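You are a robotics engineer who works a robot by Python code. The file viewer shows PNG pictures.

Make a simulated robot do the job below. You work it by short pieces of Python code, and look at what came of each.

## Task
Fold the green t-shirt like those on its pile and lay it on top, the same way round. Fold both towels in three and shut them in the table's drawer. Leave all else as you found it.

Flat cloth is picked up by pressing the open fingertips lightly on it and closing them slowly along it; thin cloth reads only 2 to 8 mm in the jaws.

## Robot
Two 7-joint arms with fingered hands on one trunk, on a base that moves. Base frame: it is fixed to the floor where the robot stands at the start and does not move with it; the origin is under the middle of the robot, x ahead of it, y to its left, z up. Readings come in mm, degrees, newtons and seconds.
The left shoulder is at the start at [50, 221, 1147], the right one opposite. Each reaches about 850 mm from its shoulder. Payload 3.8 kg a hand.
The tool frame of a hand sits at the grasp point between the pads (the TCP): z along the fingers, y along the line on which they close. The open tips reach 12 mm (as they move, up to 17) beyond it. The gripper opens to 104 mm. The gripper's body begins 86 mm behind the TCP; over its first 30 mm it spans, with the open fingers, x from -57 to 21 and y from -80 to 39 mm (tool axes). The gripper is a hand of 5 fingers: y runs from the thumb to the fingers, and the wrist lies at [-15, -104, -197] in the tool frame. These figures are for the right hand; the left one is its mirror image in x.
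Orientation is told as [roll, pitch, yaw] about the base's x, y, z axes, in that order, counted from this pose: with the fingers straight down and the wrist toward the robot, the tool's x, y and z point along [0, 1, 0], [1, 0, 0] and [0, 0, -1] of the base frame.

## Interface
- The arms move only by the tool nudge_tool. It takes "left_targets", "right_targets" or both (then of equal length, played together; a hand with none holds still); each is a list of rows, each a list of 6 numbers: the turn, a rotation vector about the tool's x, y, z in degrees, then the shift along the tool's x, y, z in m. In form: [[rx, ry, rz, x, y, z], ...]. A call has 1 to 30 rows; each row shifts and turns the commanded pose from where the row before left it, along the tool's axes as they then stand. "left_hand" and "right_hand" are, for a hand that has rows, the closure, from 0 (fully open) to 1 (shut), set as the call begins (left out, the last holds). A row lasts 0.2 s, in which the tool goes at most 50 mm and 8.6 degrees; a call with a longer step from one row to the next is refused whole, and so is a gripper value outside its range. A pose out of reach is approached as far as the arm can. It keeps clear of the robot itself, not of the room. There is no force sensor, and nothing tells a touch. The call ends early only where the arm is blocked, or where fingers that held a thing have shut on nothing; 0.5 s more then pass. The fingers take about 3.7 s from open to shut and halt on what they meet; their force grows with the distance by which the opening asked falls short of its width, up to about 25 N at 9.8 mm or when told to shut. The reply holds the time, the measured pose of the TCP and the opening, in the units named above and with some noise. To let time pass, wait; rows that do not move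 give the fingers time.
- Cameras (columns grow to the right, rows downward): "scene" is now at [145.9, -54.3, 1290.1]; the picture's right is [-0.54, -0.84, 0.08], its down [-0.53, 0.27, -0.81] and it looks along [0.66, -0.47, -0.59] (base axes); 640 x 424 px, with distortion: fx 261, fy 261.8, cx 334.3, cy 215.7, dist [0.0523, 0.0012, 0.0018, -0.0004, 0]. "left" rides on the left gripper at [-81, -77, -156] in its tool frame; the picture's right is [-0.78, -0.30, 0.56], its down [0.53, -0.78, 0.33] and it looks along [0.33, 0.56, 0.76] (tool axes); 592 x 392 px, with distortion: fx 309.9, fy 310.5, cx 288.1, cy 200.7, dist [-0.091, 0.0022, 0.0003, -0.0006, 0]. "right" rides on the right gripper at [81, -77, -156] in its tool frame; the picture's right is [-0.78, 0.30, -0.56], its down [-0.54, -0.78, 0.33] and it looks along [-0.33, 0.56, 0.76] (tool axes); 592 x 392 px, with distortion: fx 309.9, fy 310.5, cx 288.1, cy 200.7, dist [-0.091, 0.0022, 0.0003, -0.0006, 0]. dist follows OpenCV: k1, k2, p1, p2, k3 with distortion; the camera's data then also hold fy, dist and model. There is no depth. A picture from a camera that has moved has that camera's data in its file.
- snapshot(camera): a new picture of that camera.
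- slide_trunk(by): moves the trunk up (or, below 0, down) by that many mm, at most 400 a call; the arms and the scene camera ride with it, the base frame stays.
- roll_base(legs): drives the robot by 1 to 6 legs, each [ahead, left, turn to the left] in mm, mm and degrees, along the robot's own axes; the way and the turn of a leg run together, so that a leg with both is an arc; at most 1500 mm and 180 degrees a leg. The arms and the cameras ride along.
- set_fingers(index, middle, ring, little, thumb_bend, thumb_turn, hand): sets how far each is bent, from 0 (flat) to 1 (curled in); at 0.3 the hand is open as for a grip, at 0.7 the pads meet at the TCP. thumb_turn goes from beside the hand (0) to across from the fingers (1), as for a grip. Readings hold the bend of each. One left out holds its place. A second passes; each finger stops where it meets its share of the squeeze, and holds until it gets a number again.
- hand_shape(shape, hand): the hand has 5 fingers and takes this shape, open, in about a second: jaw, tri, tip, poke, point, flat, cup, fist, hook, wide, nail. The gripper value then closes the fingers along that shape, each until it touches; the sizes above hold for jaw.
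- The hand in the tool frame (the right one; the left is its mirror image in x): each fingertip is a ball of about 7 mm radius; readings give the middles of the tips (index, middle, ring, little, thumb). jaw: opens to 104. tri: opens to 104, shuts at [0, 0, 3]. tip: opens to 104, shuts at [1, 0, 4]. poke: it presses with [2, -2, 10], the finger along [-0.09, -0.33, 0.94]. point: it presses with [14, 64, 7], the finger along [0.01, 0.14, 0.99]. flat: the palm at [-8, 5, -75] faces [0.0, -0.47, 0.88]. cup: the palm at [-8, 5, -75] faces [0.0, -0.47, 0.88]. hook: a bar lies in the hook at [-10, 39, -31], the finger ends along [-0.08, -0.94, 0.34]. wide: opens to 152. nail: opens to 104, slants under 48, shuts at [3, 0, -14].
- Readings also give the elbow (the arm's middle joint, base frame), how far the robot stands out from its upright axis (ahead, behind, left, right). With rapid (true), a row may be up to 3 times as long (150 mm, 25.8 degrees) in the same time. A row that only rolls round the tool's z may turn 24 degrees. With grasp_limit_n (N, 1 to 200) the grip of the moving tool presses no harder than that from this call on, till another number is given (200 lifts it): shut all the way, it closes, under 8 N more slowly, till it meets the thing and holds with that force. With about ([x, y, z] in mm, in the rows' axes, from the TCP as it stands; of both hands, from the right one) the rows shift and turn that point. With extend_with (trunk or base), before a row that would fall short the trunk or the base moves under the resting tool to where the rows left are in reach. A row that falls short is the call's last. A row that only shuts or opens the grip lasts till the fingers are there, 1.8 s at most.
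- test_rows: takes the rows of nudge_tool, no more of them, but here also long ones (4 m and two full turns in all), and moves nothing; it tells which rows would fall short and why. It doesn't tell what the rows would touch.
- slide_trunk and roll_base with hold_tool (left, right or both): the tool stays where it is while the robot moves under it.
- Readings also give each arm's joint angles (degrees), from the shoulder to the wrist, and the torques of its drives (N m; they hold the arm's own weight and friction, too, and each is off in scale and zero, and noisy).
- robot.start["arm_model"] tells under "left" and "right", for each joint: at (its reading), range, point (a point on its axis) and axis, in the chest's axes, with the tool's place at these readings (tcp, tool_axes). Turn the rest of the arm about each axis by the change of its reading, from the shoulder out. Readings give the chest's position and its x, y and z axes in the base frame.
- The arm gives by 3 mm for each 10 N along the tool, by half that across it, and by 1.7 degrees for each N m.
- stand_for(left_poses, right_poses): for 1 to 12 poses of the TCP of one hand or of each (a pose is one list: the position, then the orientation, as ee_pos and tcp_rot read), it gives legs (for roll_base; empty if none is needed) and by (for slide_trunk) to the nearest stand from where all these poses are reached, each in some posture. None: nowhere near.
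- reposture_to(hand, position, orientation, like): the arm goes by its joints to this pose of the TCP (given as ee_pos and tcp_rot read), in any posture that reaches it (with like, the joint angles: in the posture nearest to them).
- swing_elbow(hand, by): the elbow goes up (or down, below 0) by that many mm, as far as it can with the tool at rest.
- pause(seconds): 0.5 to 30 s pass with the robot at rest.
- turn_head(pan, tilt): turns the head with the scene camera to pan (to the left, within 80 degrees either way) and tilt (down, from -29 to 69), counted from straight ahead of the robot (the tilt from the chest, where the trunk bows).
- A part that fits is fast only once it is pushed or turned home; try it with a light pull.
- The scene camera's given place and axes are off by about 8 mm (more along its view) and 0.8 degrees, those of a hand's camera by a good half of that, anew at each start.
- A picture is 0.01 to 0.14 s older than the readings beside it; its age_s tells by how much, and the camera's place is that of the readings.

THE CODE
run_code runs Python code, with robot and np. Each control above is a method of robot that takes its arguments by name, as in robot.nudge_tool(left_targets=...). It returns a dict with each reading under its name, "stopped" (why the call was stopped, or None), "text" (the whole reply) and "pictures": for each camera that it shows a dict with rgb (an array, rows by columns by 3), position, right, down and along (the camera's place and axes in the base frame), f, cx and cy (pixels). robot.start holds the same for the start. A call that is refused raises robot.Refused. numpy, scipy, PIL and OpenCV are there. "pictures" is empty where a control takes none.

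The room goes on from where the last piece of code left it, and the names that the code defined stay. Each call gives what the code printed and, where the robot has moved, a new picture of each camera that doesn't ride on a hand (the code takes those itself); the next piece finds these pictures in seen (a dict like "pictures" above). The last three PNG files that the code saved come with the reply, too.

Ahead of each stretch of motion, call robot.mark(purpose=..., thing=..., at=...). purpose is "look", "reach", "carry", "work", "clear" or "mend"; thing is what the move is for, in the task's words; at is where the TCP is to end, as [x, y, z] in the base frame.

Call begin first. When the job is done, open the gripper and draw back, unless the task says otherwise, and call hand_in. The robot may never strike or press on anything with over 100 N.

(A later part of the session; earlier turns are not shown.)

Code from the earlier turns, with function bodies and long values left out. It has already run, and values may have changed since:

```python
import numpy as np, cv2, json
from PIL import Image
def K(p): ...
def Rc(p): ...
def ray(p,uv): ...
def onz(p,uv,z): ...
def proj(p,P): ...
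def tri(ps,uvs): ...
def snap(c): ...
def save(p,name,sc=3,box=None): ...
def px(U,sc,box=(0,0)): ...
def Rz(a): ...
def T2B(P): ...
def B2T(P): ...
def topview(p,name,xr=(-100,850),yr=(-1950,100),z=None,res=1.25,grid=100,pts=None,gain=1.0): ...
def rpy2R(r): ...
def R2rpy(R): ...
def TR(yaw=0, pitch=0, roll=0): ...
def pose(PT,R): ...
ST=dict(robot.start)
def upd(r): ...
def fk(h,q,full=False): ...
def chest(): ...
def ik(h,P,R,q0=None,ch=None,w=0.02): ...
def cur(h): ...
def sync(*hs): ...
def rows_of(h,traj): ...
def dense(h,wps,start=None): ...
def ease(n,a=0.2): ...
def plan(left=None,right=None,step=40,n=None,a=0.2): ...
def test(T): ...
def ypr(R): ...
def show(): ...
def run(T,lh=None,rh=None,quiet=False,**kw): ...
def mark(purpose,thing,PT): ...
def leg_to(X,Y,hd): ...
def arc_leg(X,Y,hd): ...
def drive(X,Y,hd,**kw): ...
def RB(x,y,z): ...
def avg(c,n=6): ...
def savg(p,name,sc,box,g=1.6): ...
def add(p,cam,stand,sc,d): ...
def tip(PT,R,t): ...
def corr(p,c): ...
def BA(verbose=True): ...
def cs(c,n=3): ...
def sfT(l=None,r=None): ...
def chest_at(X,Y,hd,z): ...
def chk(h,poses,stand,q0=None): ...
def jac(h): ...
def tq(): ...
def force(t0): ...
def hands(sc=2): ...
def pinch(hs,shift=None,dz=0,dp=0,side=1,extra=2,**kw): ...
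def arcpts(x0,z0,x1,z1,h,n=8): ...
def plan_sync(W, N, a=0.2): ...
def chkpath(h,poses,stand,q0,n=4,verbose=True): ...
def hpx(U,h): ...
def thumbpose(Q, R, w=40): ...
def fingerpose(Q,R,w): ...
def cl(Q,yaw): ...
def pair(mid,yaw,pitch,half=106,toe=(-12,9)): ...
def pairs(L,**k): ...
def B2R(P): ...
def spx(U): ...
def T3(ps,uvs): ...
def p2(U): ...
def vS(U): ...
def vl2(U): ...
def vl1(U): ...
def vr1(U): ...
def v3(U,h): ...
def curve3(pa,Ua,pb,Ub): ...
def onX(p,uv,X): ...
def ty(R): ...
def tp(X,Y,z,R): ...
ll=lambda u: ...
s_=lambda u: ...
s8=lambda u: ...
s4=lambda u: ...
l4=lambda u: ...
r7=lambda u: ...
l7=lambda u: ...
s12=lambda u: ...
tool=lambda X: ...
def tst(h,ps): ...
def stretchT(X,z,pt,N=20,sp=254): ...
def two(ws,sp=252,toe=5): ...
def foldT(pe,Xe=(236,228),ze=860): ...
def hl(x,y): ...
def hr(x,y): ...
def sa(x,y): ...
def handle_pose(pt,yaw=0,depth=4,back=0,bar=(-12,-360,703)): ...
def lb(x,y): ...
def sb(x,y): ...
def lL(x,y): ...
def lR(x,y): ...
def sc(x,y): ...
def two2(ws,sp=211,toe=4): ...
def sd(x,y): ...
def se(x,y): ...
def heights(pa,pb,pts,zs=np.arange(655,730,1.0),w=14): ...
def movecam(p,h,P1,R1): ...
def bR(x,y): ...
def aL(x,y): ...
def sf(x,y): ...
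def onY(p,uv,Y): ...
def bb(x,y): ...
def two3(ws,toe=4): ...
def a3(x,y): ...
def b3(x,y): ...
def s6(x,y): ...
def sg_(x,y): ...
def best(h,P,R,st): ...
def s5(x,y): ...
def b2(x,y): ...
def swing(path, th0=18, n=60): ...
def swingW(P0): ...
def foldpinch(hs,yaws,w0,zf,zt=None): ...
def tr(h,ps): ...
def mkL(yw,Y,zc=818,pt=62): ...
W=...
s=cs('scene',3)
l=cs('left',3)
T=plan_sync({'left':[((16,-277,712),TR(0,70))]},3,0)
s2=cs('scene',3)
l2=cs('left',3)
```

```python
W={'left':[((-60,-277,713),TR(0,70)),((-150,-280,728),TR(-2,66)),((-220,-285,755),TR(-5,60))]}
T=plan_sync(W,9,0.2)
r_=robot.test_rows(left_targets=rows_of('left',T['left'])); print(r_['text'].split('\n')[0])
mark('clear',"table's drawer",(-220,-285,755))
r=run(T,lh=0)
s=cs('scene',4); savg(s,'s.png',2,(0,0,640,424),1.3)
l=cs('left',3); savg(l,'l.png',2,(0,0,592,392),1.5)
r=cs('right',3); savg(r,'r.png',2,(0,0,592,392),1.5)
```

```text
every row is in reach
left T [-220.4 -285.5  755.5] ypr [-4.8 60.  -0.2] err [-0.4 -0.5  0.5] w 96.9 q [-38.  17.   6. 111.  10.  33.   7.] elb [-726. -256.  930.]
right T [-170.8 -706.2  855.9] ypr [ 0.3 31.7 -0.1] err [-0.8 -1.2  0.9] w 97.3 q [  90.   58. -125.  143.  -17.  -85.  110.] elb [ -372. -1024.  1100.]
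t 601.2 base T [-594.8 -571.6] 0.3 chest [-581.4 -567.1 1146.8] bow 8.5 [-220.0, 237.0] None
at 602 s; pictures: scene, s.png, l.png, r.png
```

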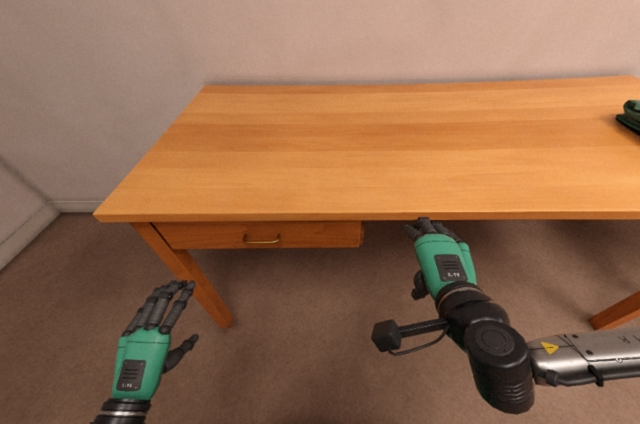

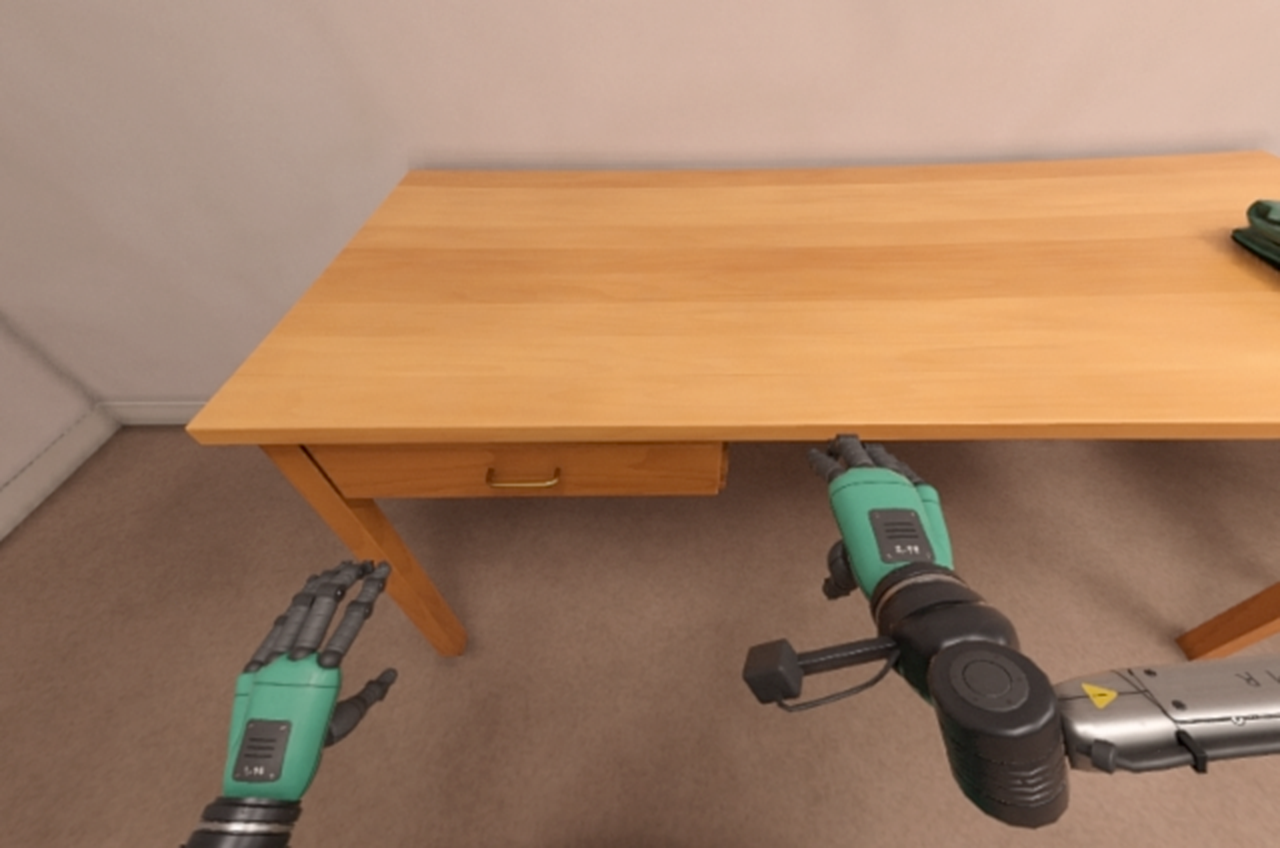

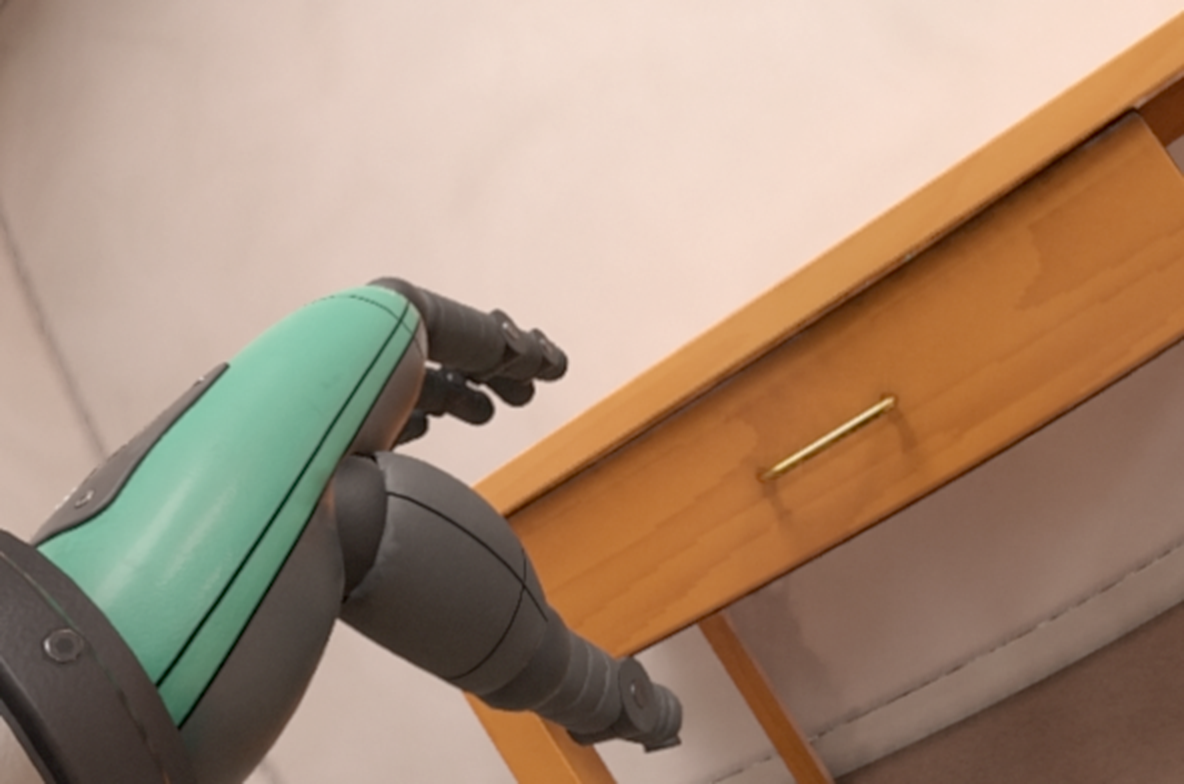

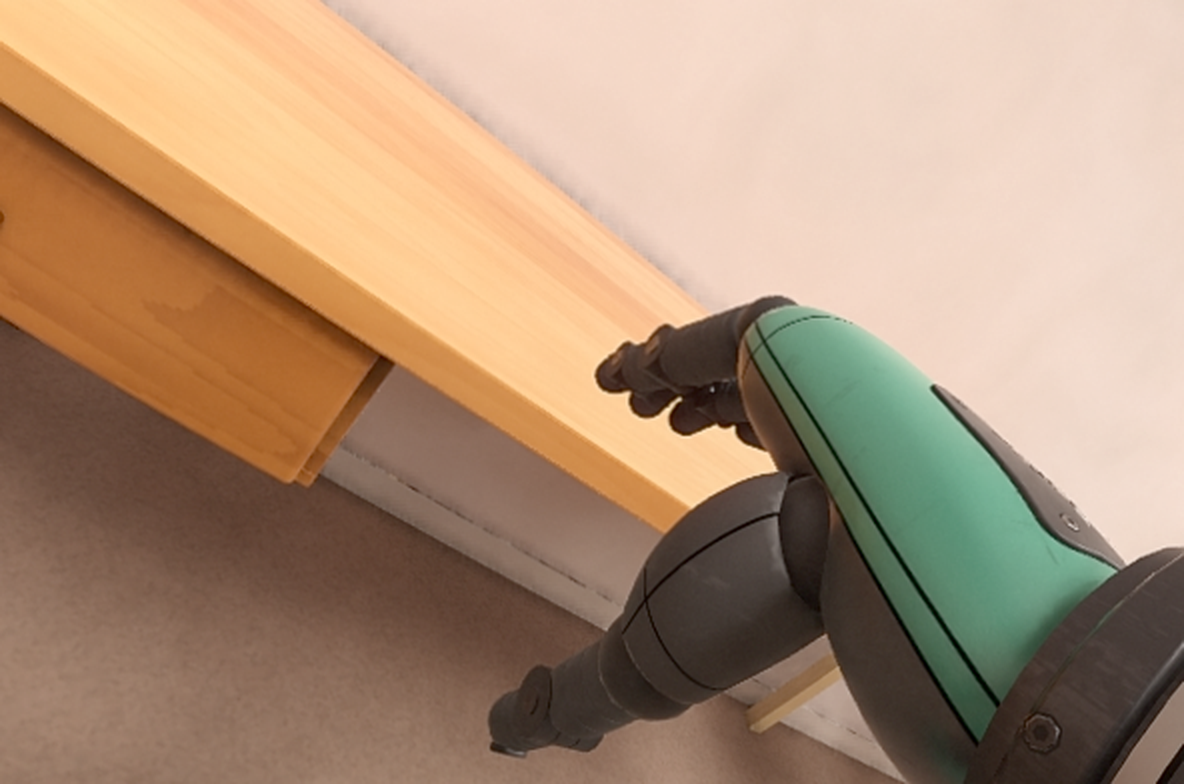

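```python
print(T3([s,l],[np.array([523,485])/2,np.array([828,437])/2]))
print(onX(s,[np.array([523,485])/2],-14), B2T(onz(s,[np.array([523,485])/2],702.)))
mark('look','green t-shirt on its pile',cur('right')[0])
_=upd(robot.turn_head(pan=-42,tilt=28))
p=cs('scene',5); savg(p,'s.png',2,(0,0,640,424),1.3)
uv=proj(p,T2B(np.array([[243,-1617,850.]])))[0]; print(uv)
savg(p,'p.png',7,(int(uv[0])-80,int(uv[1])-50,int(uv[0])+80,int(uv[1])+50),1.7)
Image.fromarray(robot.start['pictures']['scene']['rgb']).resize((1280,848),Image.LANCZOS).save('st.png')
```

```text
(array([ -13.1, -369.7,  702. ]), [0.9, 0.9])
[ -14.  -370.9  702.7] [[ -13.5 -370.6  702. ]]
[383.8 151.8]
at 604 s; pictures: scene, s.png, p.png, st.png
```

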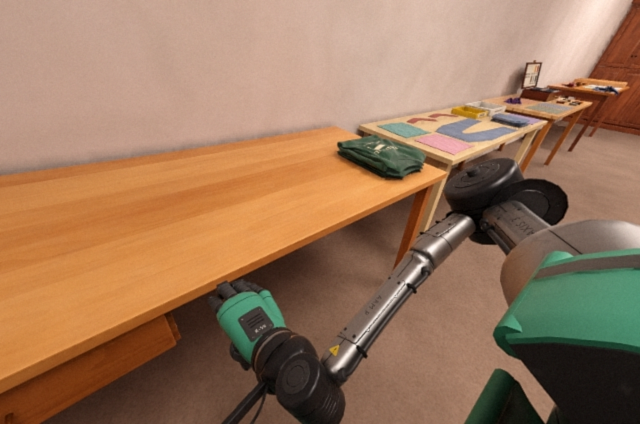

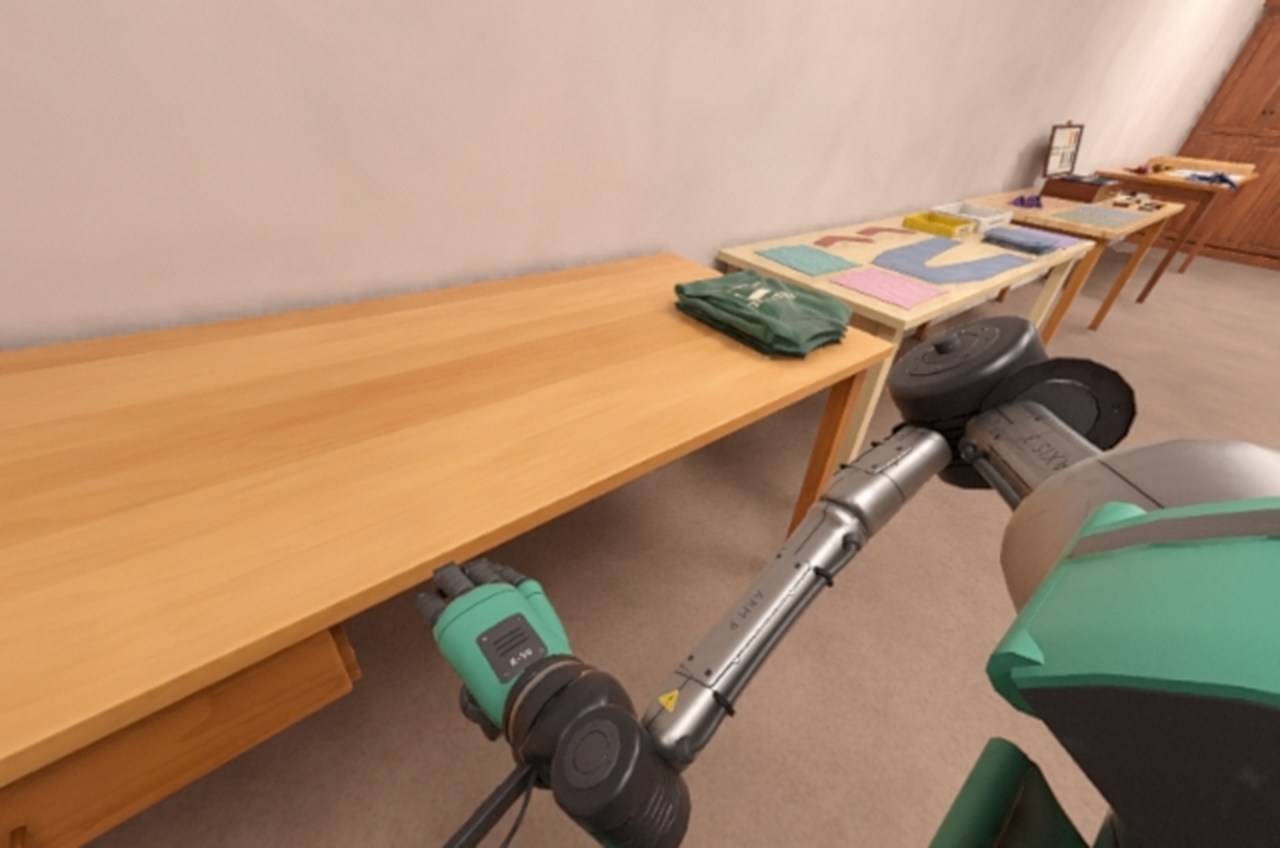

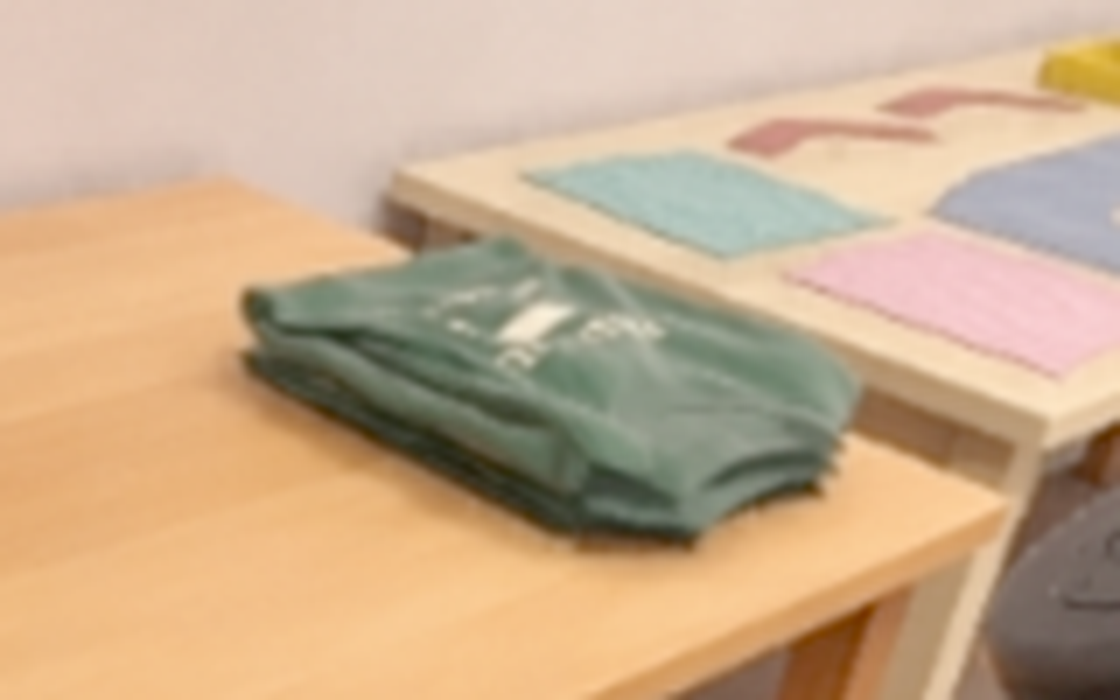

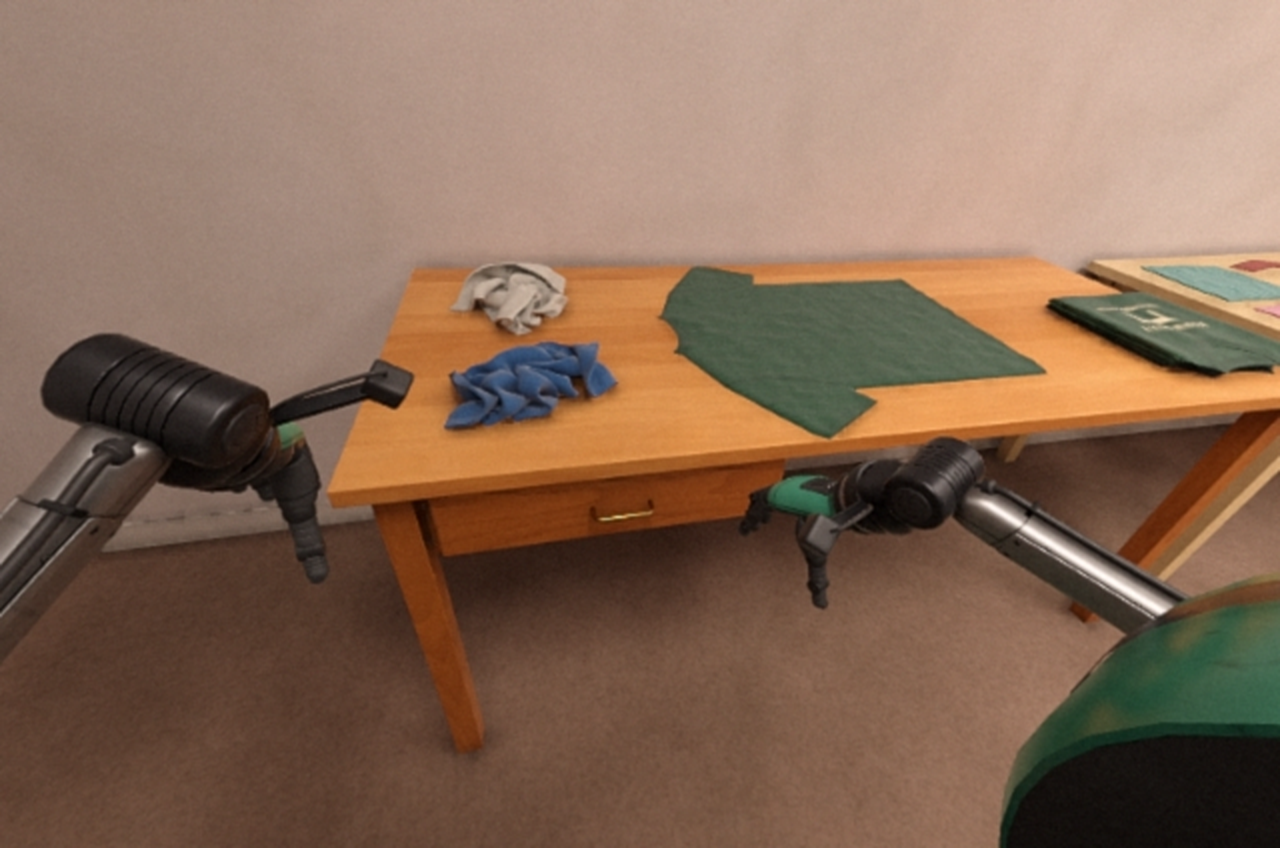

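Request:
hand_in()

```text
Handed in.
```

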